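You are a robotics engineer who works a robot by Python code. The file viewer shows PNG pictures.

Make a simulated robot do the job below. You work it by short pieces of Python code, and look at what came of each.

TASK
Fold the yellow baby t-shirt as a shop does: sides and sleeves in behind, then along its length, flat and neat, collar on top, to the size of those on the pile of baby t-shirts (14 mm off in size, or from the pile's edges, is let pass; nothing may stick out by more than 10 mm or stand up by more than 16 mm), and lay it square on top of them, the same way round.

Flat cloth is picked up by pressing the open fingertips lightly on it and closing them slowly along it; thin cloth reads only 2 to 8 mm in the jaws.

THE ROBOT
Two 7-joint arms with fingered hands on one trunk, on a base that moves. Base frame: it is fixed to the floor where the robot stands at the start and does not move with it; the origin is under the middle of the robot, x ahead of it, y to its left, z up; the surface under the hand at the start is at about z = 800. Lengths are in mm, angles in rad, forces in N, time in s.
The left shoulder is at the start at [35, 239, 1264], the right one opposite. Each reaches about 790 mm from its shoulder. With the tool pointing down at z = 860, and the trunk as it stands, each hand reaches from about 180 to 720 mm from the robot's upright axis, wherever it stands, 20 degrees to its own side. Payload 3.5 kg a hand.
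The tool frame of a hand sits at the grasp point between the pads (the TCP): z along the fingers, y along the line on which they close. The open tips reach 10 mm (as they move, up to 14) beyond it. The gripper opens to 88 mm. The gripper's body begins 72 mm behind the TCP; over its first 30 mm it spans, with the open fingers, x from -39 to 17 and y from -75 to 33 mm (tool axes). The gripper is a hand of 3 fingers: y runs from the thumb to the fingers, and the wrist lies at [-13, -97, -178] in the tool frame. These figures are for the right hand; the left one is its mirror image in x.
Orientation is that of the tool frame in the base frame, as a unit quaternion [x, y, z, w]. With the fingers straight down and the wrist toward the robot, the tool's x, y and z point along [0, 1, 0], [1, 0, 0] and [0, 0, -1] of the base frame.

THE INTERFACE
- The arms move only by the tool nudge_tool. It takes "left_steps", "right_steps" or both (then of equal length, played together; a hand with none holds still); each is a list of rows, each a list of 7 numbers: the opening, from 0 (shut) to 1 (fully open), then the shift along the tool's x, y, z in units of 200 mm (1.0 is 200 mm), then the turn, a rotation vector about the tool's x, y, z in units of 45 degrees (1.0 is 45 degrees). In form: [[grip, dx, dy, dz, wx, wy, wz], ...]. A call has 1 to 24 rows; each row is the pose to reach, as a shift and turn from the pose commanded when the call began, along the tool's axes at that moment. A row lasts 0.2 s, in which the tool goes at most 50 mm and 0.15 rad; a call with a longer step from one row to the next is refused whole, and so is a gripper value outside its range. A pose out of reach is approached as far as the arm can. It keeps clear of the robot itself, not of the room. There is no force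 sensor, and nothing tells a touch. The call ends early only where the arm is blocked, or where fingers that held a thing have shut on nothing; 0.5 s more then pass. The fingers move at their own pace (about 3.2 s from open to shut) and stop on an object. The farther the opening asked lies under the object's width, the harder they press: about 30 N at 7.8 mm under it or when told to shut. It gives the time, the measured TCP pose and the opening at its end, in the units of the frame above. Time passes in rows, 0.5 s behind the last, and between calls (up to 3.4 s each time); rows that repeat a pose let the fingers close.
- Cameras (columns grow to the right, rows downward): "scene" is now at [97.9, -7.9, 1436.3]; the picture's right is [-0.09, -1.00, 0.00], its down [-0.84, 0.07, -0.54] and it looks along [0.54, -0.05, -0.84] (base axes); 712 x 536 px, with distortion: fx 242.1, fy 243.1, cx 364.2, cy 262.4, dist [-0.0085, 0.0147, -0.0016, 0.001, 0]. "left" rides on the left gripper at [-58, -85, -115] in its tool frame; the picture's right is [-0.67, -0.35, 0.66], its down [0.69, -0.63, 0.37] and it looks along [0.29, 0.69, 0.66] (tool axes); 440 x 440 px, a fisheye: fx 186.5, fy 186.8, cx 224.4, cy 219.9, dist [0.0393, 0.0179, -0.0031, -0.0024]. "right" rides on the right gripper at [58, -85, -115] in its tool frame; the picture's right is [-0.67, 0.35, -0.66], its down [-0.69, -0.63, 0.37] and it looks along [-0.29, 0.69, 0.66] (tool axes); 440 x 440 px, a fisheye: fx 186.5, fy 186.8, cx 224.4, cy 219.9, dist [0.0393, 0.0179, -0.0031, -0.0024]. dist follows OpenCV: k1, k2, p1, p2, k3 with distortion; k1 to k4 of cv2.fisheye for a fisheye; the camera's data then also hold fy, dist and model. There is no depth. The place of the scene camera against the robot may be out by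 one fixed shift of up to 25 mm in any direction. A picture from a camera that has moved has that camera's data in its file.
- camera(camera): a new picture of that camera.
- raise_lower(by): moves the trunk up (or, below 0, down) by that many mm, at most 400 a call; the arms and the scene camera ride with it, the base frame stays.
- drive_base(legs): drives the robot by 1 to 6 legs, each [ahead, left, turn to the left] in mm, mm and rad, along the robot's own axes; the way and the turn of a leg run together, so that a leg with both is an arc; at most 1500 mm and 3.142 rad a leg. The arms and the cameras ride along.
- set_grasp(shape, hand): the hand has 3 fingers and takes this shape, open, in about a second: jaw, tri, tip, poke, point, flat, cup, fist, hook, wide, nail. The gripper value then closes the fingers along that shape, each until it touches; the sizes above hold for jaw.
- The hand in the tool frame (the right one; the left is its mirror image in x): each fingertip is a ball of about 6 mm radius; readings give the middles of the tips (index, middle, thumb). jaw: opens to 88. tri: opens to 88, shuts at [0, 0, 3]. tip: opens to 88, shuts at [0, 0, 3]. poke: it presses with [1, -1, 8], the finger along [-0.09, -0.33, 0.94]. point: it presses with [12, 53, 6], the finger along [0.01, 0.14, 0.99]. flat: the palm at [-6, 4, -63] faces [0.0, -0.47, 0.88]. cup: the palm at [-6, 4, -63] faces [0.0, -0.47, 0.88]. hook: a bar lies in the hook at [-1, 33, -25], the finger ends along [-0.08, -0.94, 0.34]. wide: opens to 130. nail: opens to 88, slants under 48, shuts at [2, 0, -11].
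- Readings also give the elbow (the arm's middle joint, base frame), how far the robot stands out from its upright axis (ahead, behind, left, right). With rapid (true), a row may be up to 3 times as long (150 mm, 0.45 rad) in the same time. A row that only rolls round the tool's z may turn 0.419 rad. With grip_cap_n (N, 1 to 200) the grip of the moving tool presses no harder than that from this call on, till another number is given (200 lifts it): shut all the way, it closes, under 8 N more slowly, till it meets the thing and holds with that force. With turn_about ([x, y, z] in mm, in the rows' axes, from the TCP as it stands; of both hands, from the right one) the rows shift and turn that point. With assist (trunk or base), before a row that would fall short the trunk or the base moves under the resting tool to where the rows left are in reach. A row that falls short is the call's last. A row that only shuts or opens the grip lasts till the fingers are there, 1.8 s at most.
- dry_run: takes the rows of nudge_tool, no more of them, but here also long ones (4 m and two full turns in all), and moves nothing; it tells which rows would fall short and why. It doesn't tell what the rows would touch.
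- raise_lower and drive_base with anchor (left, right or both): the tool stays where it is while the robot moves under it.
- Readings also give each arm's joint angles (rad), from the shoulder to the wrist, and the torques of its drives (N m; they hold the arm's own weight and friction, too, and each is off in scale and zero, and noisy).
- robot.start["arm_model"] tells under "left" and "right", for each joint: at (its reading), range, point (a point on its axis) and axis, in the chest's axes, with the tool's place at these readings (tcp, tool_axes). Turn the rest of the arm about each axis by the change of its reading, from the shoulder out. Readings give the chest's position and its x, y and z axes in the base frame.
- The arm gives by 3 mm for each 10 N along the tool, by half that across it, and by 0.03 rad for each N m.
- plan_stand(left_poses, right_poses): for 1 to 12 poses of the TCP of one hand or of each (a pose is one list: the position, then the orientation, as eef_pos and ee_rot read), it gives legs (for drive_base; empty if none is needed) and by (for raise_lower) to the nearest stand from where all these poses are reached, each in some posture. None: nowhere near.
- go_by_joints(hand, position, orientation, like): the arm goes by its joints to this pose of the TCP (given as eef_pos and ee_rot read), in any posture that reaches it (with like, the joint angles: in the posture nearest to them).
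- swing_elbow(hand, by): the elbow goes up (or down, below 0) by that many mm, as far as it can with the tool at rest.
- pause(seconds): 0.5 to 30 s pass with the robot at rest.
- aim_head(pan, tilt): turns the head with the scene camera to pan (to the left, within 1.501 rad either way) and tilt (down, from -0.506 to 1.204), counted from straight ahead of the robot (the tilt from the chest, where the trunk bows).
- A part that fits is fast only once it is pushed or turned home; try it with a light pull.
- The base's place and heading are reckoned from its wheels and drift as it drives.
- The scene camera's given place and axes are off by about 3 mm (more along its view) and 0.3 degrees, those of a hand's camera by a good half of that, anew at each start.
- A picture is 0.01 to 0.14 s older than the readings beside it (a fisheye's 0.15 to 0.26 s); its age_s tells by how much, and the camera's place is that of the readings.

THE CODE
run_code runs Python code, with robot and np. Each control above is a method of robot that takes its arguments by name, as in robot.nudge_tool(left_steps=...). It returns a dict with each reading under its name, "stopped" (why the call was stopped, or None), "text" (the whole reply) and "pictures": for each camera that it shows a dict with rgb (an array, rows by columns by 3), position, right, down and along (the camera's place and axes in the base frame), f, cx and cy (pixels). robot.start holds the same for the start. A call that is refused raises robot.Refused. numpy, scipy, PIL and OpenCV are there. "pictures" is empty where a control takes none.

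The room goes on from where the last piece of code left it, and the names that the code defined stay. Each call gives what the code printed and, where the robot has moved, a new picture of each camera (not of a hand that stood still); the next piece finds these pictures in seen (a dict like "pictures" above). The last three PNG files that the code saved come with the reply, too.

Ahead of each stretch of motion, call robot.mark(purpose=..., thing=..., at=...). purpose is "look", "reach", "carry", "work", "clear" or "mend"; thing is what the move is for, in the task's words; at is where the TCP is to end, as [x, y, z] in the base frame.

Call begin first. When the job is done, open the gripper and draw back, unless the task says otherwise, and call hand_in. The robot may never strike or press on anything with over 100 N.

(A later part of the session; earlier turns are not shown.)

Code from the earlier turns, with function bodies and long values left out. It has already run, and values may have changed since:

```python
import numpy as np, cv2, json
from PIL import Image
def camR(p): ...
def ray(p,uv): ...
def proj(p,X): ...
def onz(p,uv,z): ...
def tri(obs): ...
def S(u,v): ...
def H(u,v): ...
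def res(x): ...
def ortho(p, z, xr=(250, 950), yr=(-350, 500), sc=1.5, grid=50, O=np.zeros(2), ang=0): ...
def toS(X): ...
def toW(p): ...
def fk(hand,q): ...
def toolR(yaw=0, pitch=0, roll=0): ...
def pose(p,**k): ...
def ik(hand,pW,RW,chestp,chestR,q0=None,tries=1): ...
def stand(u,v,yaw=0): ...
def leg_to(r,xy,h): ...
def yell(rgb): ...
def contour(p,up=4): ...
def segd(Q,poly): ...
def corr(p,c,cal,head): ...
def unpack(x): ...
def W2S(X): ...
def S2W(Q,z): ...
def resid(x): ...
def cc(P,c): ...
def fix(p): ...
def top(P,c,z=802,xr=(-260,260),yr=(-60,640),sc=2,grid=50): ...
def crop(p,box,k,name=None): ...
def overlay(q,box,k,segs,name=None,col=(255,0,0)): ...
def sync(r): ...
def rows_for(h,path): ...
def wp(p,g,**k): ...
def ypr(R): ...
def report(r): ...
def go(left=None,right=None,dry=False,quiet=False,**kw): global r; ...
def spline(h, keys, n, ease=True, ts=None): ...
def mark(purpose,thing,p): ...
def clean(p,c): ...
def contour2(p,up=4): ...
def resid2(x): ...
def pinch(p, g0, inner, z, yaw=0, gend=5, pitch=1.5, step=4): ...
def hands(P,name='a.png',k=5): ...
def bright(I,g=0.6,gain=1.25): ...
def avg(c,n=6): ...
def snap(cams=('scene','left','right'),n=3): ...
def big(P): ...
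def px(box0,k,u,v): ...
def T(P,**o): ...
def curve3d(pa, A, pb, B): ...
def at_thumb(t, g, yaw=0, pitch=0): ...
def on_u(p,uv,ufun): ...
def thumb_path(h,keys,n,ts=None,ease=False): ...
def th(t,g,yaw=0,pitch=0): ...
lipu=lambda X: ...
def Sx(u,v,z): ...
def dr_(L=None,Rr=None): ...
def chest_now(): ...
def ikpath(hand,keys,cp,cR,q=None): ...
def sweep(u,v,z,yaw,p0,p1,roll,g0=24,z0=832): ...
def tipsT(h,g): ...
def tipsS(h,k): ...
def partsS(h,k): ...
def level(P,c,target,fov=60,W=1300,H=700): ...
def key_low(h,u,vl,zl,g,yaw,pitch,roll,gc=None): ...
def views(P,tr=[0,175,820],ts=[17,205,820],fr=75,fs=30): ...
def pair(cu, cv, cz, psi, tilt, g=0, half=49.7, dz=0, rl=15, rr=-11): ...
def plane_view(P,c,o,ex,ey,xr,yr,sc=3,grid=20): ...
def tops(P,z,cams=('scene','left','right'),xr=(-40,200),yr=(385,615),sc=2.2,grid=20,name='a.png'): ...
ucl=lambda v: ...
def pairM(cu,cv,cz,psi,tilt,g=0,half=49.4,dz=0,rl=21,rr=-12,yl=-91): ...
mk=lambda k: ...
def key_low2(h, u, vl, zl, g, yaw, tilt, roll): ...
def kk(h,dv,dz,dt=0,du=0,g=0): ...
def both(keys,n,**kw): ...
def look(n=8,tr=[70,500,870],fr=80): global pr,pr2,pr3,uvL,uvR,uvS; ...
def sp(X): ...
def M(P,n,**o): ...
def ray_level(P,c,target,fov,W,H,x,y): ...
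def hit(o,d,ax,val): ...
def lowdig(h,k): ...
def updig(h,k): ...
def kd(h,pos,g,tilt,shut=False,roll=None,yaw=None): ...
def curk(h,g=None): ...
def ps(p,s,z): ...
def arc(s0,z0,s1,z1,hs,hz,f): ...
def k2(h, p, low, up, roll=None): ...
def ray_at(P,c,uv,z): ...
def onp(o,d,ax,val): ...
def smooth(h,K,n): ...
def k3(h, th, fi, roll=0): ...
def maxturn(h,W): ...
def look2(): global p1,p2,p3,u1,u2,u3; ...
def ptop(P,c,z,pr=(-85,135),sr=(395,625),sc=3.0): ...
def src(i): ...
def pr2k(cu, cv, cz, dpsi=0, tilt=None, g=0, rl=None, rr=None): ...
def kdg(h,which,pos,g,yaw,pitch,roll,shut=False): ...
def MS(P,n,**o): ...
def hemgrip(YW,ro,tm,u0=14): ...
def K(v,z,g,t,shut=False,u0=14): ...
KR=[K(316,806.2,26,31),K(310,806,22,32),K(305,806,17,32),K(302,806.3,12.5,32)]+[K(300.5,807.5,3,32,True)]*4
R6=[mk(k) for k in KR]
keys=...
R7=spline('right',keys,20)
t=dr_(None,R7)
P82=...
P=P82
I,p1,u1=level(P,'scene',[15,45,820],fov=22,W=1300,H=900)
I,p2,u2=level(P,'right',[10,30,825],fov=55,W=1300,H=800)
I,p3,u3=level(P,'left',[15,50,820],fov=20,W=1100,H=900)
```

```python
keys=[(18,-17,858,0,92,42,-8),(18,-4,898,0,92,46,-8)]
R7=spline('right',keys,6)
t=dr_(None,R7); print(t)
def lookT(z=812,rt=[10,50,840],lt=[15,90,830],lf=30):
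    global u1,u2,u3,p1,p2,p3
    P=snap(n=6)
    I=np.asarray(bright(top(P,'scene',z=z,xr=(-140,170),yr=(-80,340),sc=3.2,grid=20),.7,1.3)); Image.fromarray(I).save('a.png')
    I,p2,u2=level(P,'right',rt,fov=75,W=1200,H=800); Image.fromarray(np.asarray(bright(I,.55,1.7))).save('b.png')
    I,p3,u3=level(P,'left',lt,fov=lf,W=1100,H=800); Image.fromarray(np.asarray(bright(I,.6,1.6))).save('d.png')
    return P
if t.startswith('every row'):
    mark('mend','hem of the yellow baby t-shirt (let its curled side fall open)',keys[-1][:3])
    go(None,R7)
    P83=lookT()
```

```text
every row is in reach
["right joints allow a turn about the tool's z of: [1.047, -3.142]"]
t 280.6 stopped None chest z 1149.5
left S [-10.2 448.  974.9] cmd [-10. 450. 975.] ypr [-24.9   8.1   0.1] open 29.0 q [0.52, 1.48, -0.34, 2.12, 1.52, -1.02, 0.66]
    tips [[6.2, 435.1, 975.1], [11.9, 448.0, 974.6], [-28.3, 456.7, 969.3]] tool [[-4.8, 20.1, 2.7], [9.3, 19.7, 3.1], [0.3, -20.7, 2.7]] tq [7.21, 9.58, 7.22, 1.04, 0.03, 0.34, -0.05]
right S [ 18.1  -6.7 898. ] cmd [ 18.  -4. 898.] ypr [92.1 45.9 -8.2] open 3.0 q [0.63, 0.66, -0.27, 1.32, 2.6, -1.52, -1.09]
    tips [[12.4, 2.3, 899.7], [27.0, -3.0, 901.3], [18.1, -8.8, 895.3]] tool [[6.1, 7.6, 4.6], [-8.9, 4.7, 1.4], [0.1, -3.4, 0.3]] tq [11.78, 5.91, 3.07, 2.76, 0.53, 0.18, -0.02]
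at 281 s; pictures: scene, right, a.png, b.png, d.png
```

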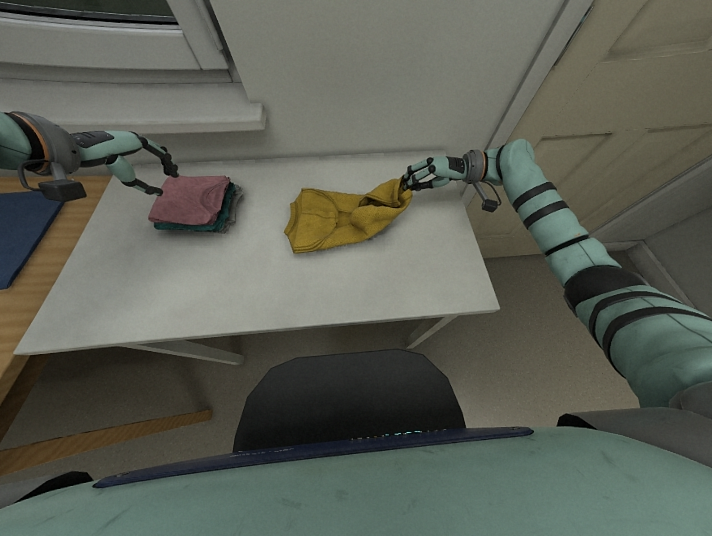

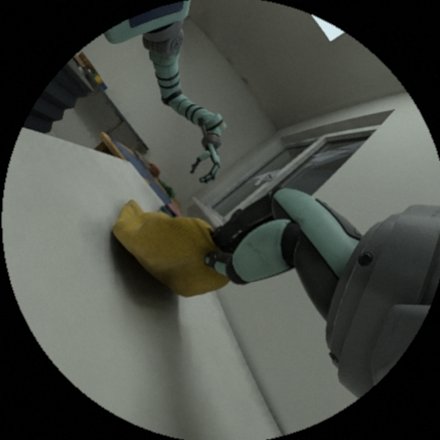

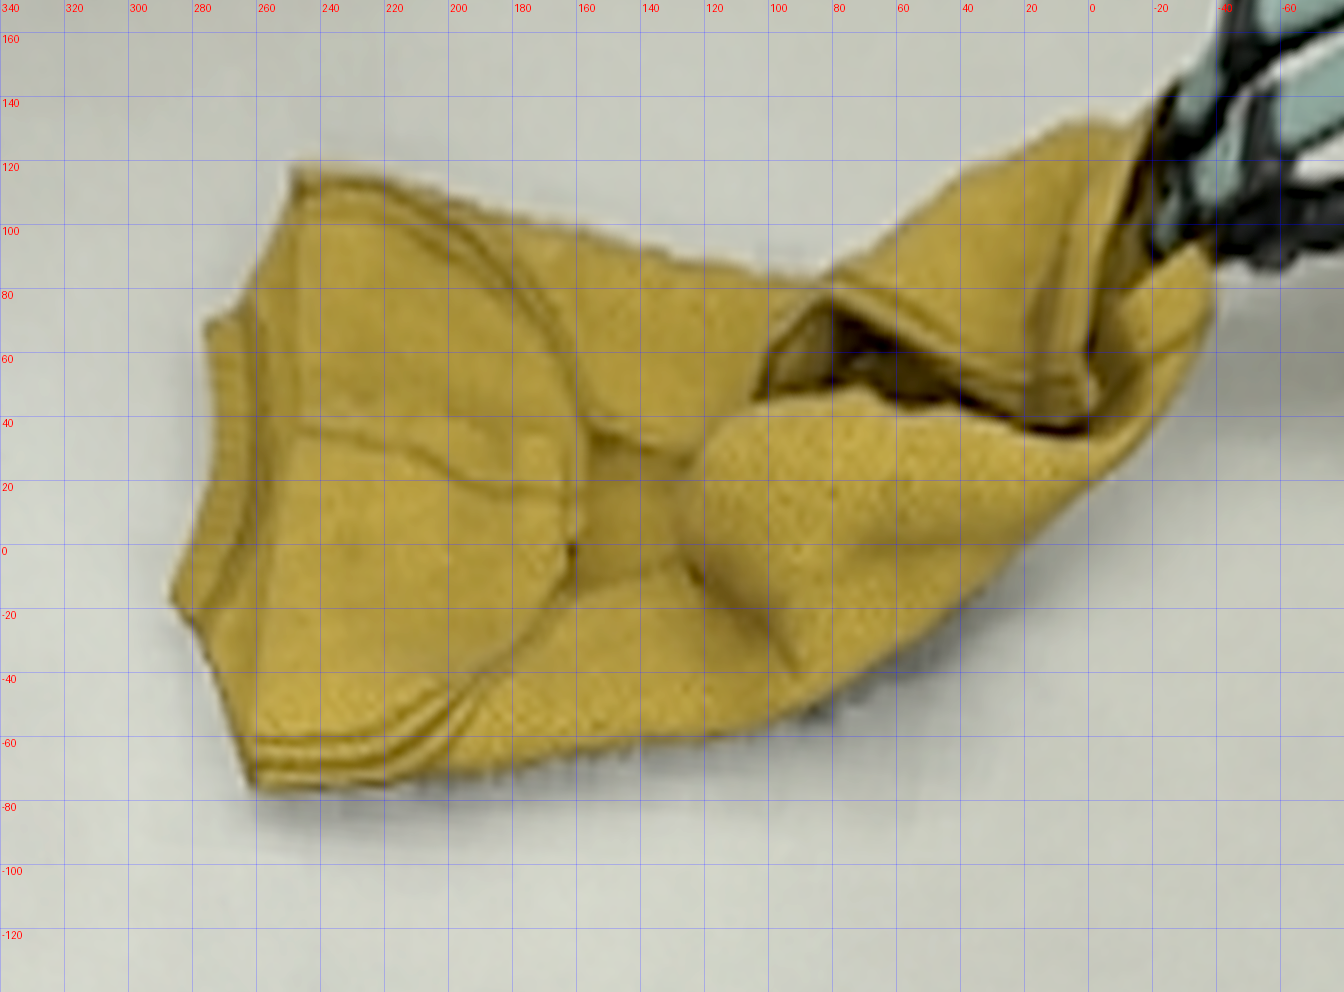

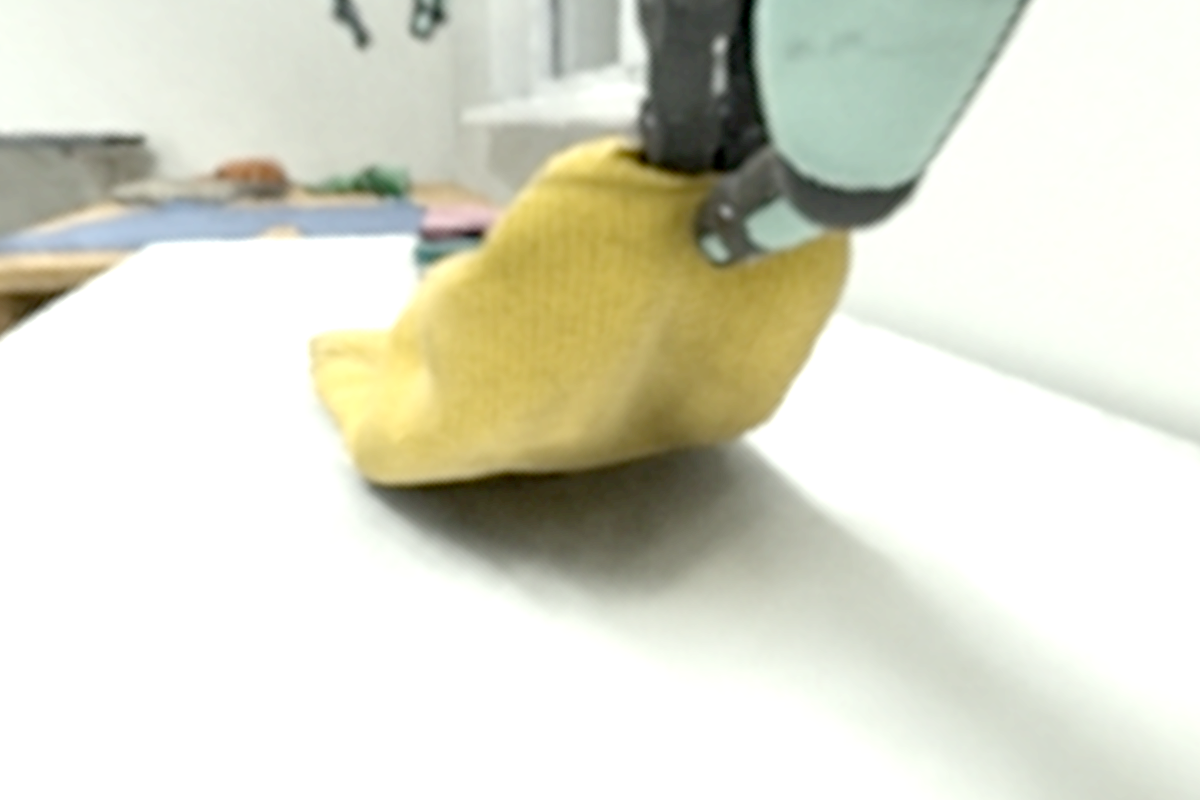

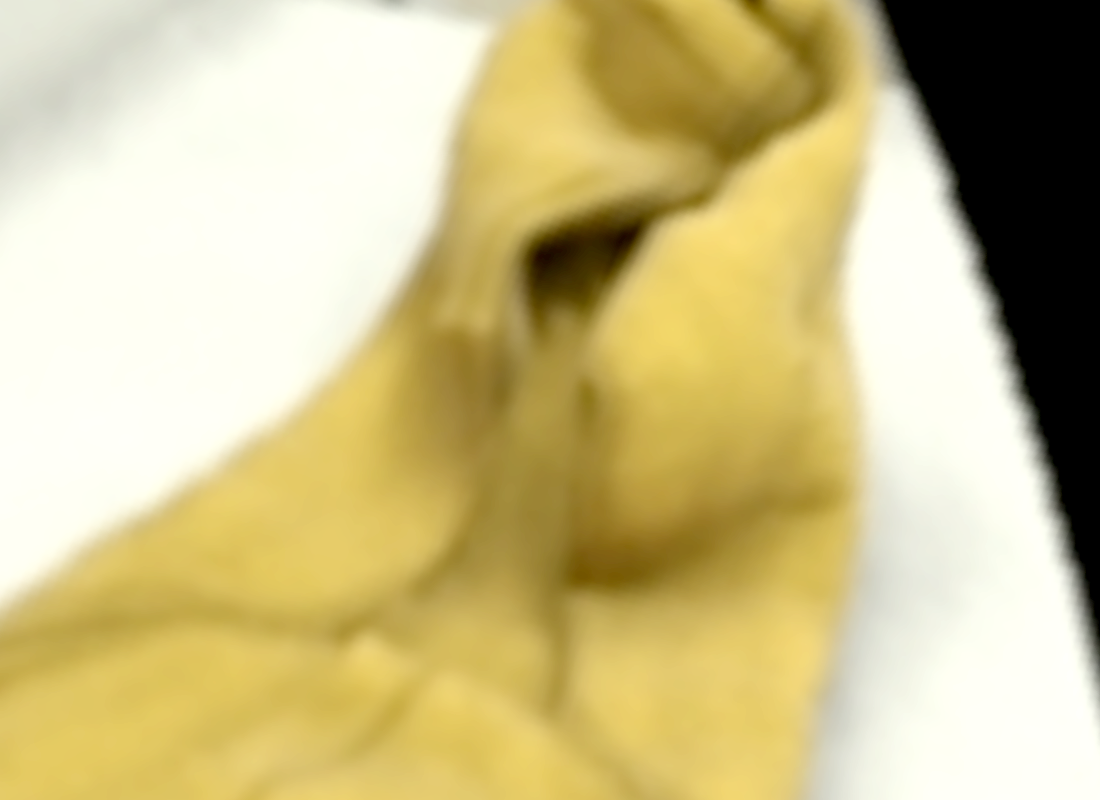

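```python
keys=[(18,-20,860,0,92,42,-8),(18,-30,822,0,92,34,-8)]
R7=spline('right',keys,6)
R7+=[mk(k) for k in [(18,-30,822,14,92,34,-8),(18,-31,823,20,92,34,-8),(18,-37,825,26,92,33,-8),(18,-46,830,30,92,30,-8),(17,-54,842,32,88,26,-7),(14,-58,860,32,81,21,-6),(10,-56,880,32,74,17,-4),(5,-48,897,32,67,14,-2),(0,-38,908,32,60,12,0),(-4,-28,914,32,54,11,0)]]
t=dr_(None,R7); print(t,maxturn('right',R7))
if t.startswith('every row') and maxturn('right',R7)<.149:
    mark('clear','hem of the yellow baby t-shirt',[-4,-28,914])
    go(None,R7)
    P84=lookT(rt=[10,30,815],lt=[15,60,820])
```

```text
every row is in reach 0.14537969811435325
["right joints allow a turn about the tool's z of: [1.745, -4.363]"]
t 285.0 stopped None chest z 1149.5
left S [-10.2 448.  974.9] cmd [-10. 450. 975.] ypr [-24.9   8.1   0.1] open 29.0 q [0.52, 1.48, -0.34, 2.11, 1.52, -1.02, 0.66]
    tips [[6.2, 435.1, 975.1], [11.9, 448.0, 974.6], [-28.3, 456.7, 969.3]] tool [[-4.8, 20.1, 2.7], [9.3, 19.7, 3.1], [0.3, -20.7, 2.7]] tq [7.13, 9.31, 7.55, 1.15, 0.04, 0.36, -0.03]
right S [ -4.3 -30.3 914.2] cmd [ -4. -28. 914.] ypr [54.  11.1  0.1] open 30.7 q [0.67, 1.04, -0.5, 1.96, 1.63, -1.1, 0.12]
    tips [[4.9, -9.6, 915.2], [17.0, -18.3, 915.2], [-16.8, -47.2, 907.8]] tool [[4.7, 21.9, 3.3], [-10.2, 22.0, 3.3], [0.1, -21.9, 2.2]] tq [10.45, 6.6, 4.58, 1.36, -0.06, 0.25, -0.02]
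at 285 s; pictures: scene, right, a.png, b.png, d.png
```

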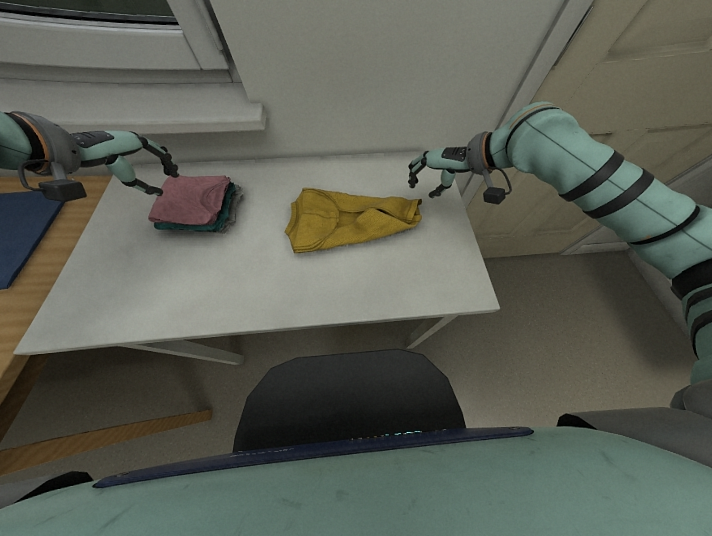

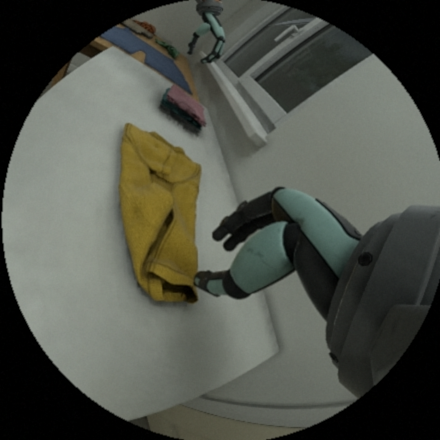

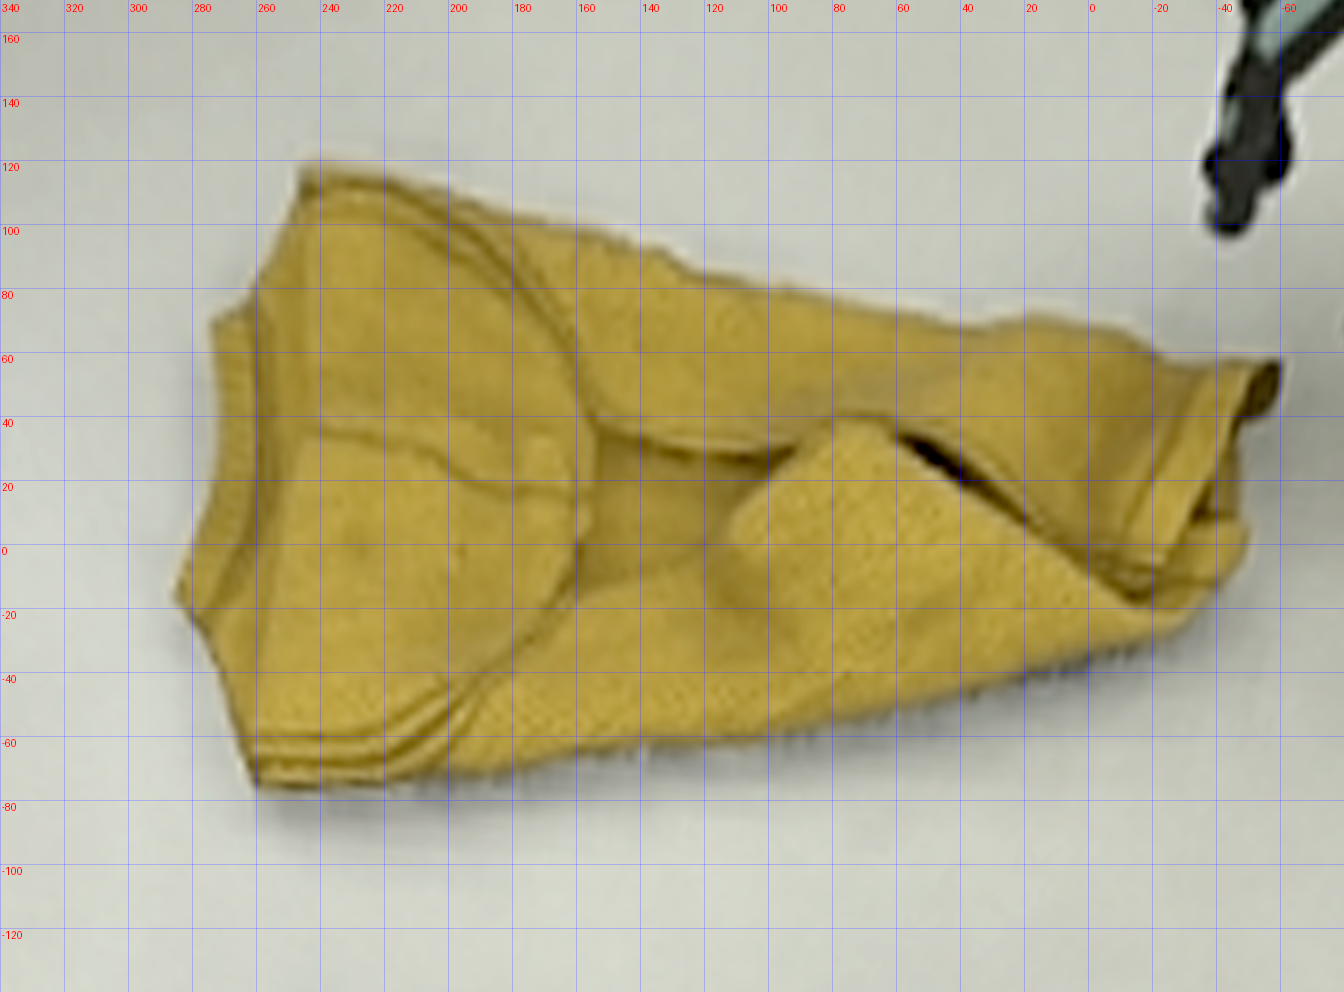

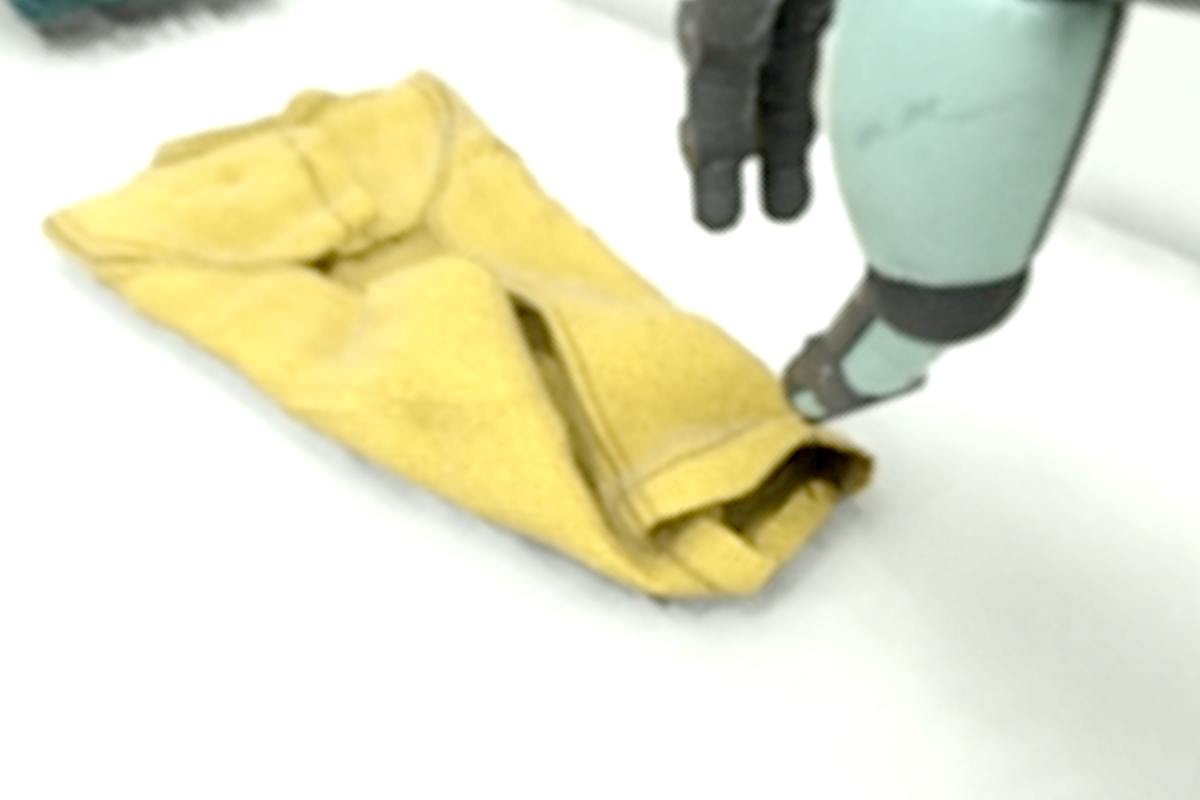

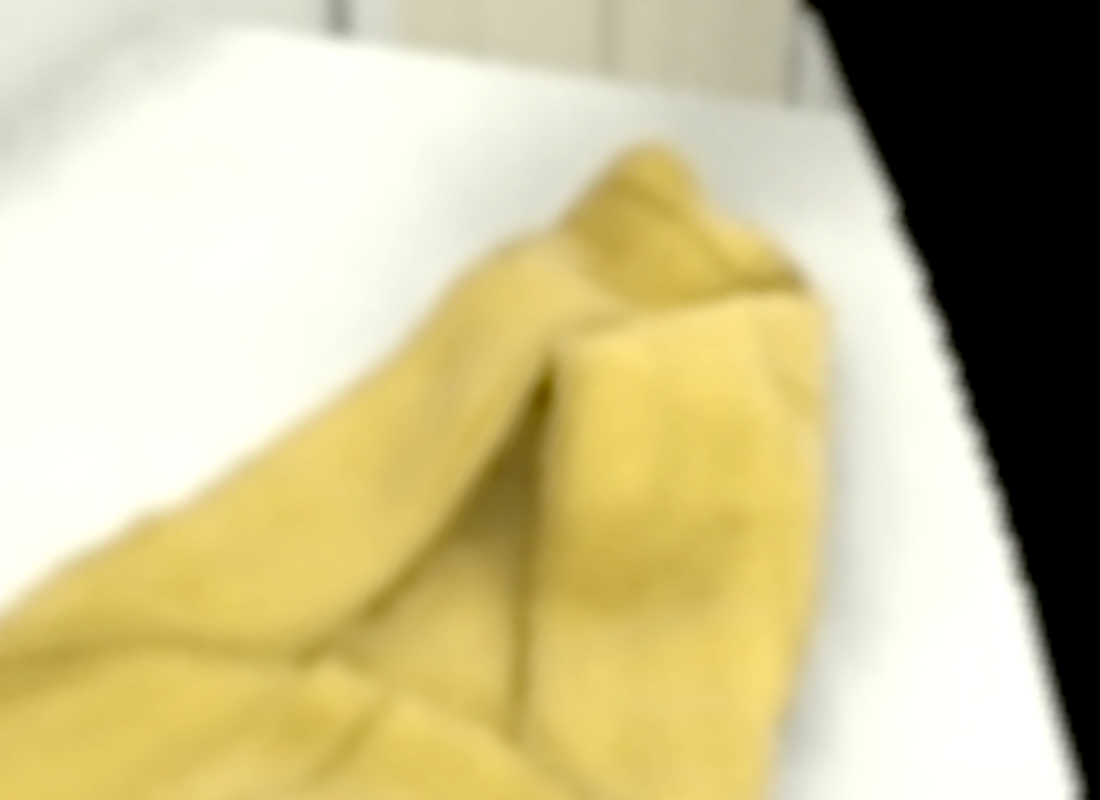

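```python
import inspect
P85=lookT()
print(curk('left'),curk('right'))
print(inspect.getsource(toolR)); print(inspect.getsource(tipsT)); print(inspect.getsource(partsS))
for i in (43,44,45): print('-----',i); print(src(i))
```

```text
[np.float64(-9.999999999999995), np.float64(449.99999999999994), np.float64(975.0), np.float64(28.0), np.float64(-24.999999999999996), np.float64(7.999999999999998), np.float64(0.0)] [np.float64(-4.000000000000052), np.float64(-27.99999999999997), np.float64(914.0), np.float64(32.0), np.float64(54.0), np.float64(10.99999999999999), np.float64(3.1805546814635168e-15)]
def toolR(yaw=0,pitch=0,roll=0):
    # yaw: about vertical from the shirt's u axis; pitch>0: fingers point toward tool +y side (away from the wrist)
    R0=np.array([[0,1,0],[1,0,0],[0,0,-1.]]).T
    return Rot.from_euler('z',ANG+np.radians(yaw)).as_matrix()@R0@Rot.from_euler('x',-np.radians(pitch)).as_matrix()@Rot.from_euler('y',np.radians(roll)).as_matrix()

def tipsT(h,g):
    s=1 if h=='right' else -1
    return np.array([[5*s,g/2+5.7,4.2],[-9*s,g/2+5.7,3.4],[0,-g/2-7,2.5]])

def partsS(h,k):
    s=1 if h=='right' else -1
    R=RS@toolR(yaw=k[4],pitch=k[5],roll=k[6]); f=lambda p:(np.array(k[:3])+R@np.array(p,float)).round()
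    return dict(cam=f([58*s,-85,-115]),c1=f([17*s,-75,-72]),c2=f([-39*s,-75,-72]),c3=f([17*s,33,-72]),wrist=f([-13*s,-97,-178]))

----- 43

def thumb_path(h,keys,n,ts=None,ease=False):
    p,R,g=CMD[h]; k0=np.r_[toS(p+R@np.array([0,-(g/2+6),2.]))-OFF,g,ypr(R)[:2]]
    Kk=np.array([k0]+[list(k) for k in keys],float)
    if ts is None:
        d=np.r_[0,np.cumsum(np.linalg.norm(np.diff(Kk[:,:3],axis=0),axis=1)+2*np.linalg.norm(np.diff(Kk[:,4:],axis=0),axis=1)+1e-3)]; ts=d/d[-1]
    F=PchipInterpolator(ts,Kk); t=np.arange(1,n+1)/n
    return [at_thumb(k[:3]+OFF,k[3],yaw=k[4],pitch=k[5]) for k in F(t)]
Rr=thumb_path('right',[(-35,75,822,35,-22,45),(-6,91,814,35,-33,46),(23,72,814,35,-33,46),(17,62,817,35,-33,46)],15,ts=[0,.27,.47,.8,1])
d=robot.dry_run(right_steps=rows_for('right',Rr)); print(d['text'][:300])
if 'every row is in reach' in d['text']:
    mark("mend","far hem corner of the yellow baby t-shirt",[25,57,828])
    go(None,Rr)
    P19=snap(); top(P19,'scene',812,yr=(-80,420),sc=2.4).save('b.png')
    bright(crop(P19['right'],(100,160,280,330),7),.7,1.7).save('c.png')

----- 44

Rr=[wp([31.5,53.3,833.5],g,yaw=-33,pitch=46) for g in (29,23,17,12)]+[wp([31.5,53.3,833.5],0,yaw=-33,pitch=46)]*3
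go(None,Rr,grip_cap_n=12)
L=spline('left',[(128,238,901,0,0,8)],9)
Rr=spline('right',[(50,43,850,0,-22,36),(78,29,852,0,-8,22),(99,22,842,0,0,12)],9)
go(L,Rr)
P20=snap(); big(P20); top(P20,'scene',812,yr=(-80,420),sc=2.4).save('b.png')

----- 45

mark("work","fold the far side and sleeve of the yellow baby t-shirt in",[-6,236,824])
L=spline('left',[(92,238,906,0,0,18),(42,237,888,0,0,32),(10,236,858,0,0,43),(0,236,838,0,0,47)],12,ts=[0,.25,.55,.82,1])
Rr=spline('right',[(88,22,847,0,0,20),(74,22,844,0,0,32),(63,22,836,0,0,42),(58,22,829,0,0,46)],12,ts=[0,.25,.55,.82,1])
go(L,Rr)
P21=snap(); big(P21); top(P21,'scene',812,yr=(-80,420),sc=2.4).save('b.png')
at 285 s; pictures: a.png, b.png, d.png
```

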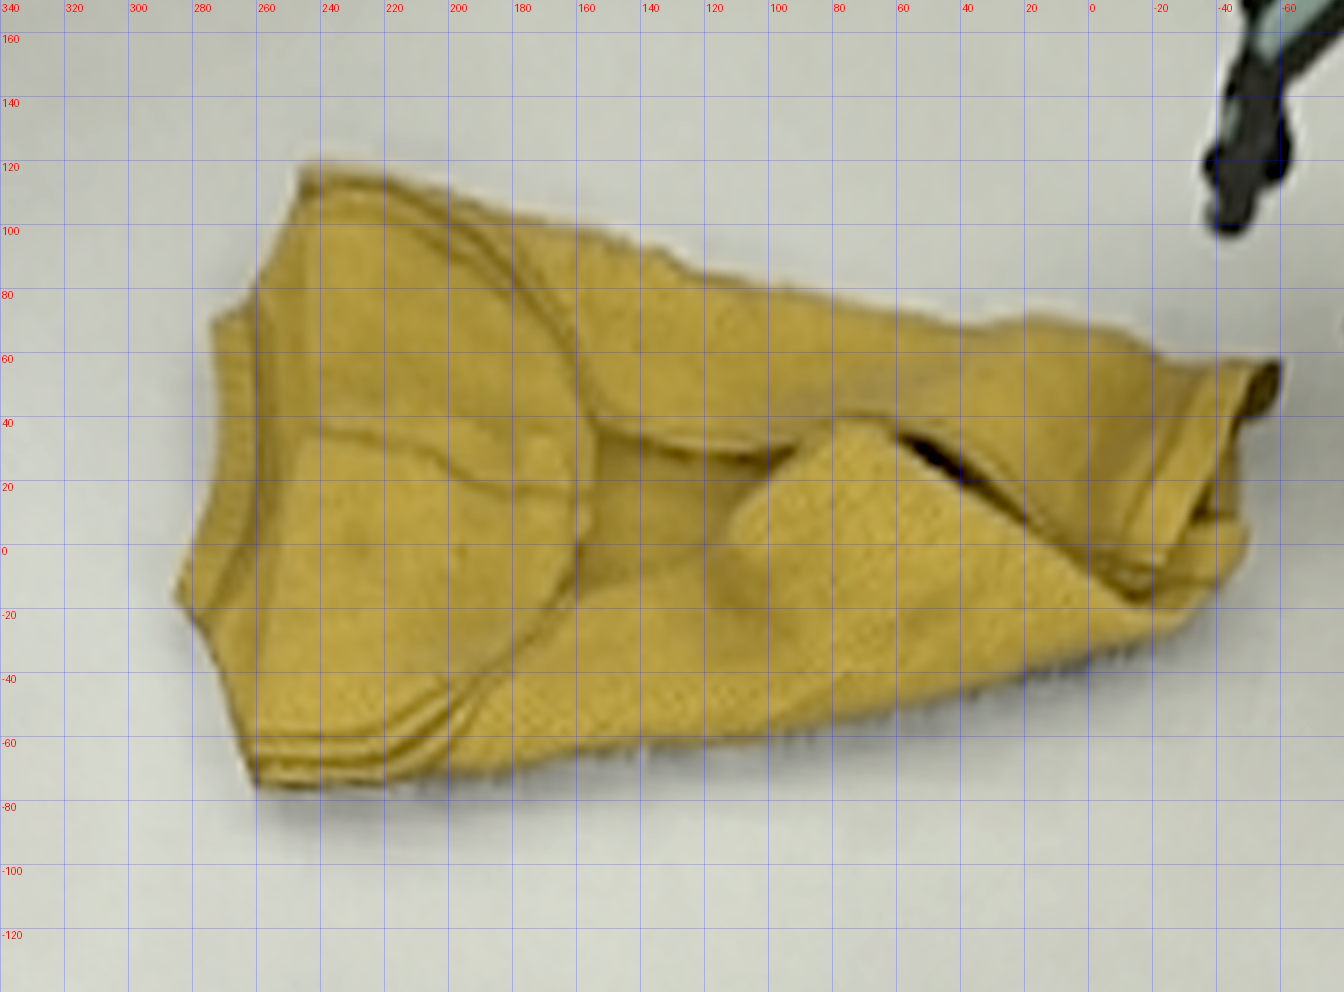

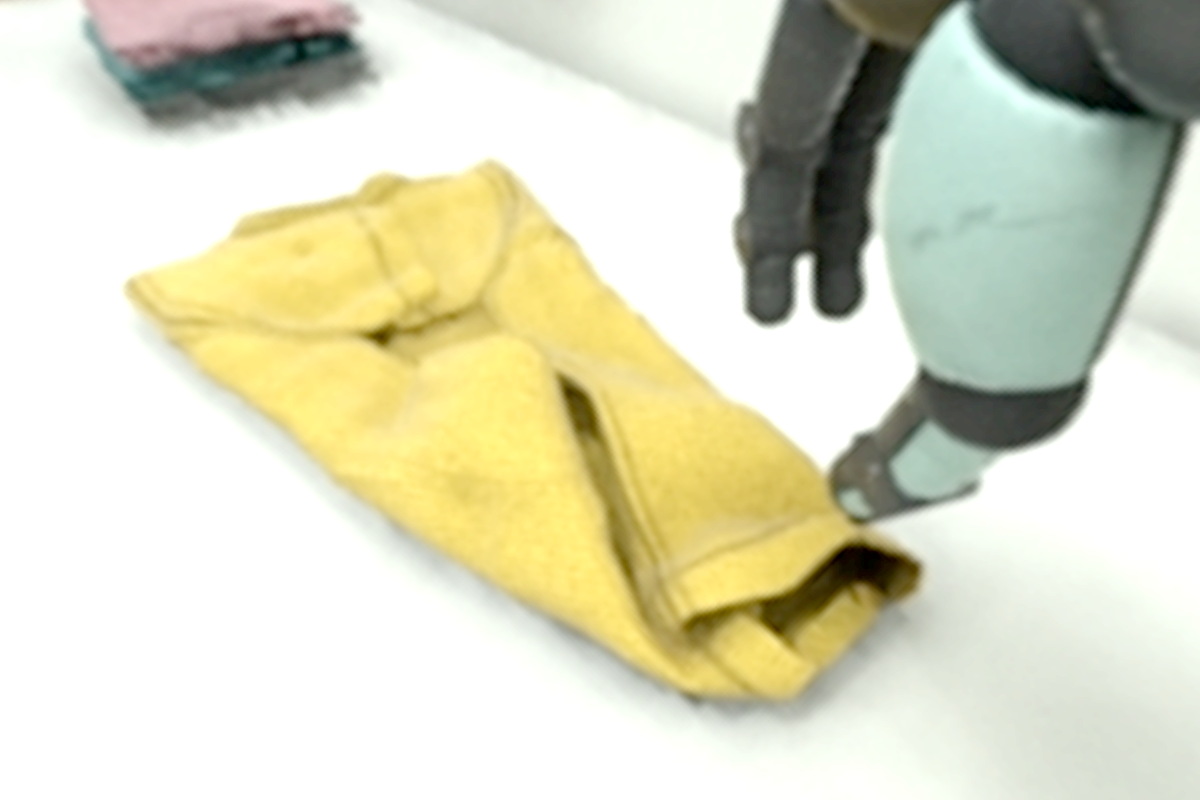

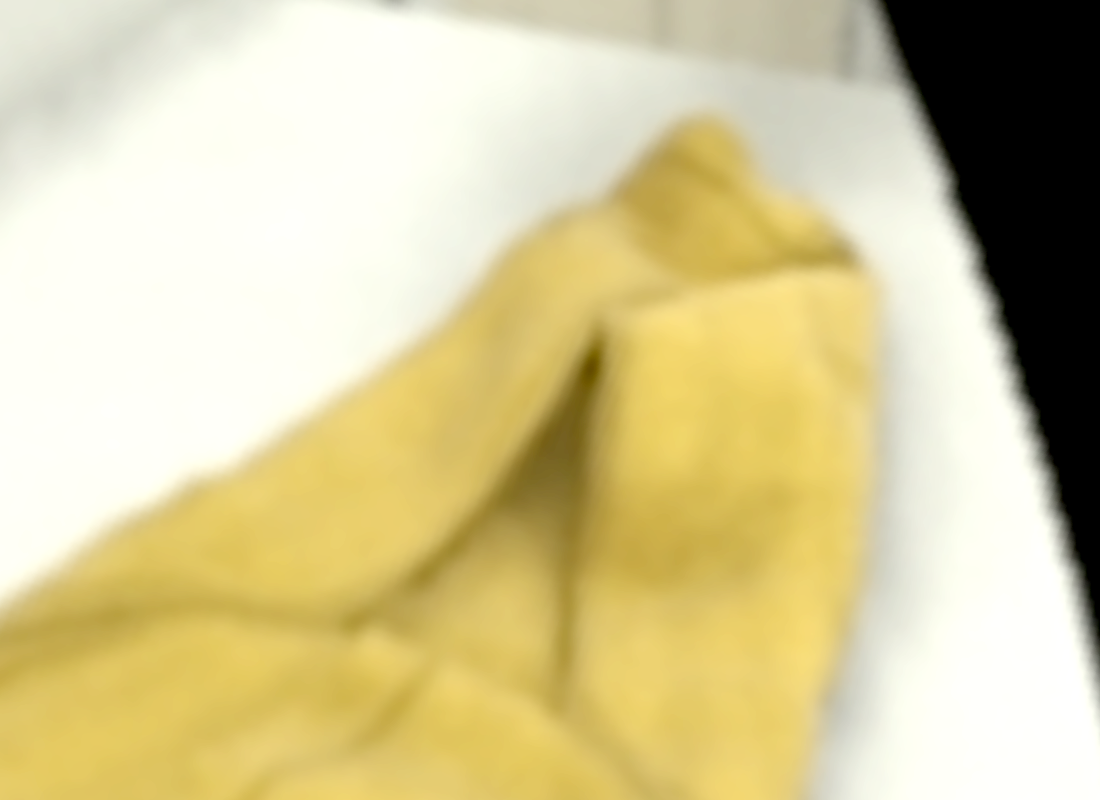

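```python
names=sorted([k for k in globals() if k.startswith('P') and k[1:].isdigit()],key=lambda s:int(s[1:]))
print(names)
ims=[]
for n in ('P2','P22','P30'):
    if n in globals():
        try:
            ims.append((n,bright(top(globals()[n],'scene',z=805,xr=(-260,260),yr=(-80,420),sc=2,grid=20),.7,1.3)))
        except Exception as e: print(n,e)
for (n,im),f in zip(ims,('a.png','b.png','c.png')):
    Image.fromarray(np.asarray(im)).save(f); print(n,f)
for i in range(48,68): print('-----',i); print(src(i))
```

```text
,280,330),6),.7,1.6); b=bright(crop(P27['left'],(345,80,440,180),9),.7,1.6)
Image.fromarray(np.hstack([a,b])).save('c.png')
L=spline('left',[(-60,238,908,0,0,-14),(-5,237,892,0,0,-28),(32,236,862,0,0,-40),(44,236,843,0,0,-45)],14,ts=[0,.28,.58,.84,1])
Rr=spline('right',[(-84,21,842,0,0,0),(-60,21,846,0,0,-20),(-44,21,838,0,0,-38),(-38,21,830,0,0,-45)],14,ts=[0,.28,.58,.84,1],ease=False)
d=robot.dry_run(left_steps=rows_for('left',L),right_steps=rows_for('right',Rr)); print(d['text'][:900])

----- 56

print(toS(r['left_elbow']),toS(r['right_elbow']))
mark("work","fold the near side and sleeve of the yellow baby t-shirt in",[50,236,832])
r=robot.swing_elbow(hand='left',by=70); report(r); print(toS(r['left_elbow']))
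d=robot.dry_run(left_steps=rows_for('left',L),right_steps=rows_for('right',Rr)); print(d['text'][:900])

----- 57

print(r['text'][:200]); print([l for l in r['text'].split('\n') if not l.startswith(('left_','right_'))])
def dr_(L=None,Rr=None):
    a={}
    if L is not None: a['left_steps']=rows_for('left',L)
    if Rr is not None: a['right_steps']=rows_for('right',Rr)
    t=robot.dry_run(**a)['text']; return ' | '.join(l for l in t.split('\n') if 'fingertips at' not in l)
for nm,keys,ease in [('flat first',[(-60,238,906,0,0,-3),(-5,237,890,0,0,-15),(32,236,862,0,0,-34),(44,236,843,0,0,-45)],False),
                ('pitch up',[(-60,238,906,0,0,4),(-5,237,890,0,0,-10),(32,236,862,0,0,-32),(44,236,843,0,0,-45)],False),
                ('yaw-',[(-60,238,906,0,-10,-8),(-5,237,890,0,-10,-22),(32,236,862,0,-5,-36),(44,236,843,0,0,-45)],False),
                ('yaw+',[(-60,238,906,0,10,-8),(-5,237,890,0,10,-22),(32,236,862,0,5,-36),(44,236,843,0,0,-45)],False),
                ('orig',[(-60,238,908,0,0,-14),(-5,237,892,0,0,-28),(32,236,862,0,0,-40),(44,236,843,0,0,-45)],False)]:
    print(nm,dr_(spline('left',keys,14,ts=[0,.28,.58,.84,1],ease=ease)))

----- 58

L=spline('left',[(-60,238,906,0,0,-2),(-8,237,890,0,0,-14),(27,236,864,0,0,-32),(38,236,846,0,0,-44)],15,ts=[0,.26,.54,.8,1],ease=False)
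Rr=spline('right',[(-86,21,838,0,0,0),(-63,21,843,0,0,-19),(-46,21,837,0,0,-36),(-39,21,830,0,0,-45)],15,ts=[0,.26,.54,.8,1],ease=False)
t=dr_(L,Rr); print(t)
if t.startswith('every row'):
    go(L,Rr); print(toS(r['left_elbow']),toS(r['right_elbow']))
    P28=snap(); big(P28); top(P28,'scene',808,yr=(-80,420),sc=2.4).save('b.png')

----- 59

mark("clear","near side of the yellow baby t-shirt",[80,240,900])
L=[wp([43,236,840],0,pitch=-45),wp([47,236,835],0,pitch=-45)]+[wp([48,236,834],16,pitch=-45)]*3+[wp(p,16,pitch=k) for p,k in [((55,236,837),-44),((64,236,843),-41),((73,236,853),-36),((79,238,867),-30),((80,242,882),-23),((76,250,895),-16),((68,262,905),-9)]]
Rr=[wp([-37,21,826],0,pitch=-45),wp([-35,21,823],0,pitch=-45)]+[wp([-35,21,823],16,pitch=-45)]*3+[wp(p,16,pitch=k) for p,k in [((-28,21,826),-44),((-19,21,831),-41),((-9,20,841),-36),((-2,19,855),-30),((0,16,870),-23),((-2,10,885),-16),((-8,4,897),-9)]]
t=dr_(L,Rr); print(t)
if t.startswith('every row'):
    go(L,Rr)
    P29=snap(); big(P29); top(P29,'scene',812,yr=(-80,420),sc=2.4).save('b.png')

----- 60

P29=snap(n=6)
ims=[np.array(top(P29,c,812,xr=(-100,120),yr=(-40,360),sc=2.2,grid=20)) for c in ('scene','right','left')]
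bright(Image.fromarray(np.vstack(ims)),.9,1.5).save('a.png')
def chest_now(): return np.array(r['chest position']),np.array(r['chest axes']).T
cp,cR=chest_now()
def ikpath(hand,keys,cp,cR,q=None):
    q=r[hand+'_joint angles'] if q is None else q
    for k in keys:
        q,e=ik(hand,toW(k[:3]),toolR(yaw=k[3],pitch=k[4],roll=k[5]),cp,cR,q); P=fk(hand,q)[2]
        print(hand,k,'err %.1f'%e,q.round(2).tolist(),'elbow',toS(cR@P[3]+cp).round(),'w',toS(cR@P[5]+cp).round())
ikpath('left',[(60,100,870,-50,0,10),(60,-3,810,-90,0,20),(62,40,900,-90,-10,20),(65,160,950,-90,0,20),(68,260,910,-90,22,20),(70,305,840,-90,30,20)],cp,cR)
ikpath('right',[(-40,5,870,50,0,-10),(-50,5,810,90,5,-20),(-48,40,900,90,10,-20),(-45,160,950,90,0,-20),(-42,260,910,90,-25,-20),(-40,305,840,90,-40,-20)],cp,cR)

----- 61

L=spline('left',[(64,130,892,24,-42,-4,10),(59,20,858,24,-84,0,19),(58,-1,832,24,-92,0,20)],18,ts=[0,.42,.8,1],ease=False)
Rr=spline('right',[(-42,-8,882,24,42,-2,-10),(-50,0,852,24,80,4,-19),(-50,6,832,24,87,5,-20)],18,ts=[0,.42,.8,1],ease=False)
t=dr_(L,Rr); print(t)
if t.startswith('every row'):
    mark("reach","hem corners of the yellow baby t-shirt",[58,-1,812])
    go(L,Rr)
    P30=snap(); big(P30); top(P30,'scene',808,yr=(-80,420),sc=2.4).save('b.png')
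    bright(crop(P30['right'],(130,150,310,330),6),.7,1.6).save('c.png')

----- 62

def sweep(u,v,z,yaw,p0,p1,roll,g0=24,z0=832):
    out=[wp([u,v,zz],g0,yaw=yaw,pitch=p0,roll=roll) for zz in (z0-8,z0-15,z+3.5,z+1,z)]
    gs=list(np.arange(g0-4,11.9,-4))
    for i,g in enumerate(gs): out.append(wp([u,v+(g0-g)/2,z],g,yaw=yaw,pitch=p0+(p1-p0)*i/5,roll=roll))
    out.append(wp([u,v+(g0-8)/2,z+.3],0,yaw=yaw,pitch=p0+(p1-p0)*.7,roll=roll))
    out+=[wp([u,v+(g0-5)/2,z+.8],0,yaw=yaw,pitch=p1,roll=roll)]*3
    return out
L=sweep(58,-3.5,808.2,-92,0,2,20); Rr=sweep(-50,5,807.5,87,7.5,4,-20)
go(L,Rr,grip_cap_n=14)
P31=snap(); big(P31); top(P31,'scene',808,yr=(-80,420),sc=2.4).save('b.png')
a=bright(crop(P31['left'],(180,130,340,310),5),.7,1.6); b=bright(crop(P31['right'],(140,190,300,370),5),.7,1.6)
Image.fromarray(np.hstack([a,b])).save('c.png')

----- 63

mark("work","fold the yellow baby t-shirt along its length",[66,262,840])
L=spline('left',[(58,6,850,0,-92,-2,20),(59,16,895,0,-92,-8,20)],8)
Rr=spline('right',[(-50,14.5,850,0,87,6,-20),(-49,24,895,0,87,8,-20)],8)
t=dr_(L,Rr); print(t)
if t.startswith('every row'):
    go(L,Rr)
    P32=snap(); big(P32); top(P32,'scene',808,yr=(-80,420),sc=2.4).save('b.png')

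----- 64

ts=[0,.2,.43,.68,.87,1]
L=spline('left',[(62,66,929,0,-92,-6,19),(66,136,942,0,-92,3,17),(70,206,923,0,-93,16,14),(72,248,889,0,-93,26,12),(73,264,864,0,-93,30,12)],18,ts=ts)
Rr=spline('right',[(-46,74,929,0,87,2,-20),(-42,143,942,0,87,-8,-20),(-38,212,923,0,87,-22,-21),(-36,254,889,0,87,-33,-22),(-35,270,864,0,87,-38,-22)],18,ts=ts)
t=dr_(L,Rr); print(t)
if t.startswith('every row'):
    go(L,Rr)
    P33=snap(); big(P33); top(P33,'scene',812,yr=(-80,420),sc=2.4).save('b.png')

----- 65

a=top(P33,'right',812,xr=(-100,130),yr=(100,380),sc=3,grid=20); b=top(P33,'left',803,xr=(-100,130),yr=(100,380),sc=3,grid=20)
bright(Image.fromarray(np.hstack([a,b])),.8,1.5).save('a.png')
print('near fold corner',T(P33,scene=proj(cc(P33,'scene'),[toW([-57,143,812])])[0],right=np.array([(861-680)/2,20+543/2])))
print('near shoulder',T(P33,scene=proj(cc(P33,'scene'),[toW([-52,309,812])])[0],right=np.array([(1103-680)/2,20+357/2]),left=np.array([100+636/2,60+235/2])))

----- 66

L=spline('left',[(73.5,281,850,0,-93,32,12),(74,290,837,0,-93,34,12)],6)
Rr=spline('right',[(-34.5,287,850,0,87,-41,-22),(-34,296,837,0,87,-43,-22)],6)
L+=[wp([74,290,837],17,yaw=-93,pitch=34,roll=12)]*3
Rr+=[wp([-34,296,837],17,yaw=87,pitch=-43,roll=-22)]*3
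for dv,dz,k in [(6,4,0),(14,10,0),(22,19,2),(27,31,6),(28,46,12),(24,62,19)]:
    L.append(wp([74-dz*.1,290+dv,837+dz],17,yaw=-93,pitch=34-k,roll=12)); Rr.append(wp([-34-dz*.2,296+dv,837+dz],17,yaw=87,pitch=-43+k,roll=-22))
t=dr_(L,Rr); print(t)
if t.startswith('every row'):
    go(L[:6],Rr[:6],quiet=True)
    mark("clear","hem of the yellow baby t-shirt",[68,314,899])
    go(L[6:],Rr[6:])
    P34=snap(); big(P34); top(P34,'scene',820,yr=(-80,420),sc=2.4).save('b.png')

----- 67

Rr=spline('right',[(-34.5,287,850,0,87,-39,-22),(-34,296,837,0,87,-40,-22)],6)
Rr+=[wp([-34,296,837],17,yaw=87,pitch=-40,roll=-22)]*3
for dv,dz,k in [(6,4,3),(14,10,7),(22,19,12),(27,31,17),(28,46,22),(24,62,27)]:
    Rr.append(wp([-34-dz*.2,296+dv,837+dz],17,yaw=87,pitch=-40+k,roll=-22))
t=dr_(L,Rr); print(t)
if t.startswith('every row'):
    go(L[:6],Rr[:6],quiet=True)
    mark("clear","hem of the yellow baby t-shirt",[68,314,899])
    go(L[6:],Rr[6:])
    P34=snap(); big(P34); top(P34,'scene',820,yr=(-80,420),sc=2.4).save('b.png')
at 285 s; pictures: a.png, b.png, c.png
```

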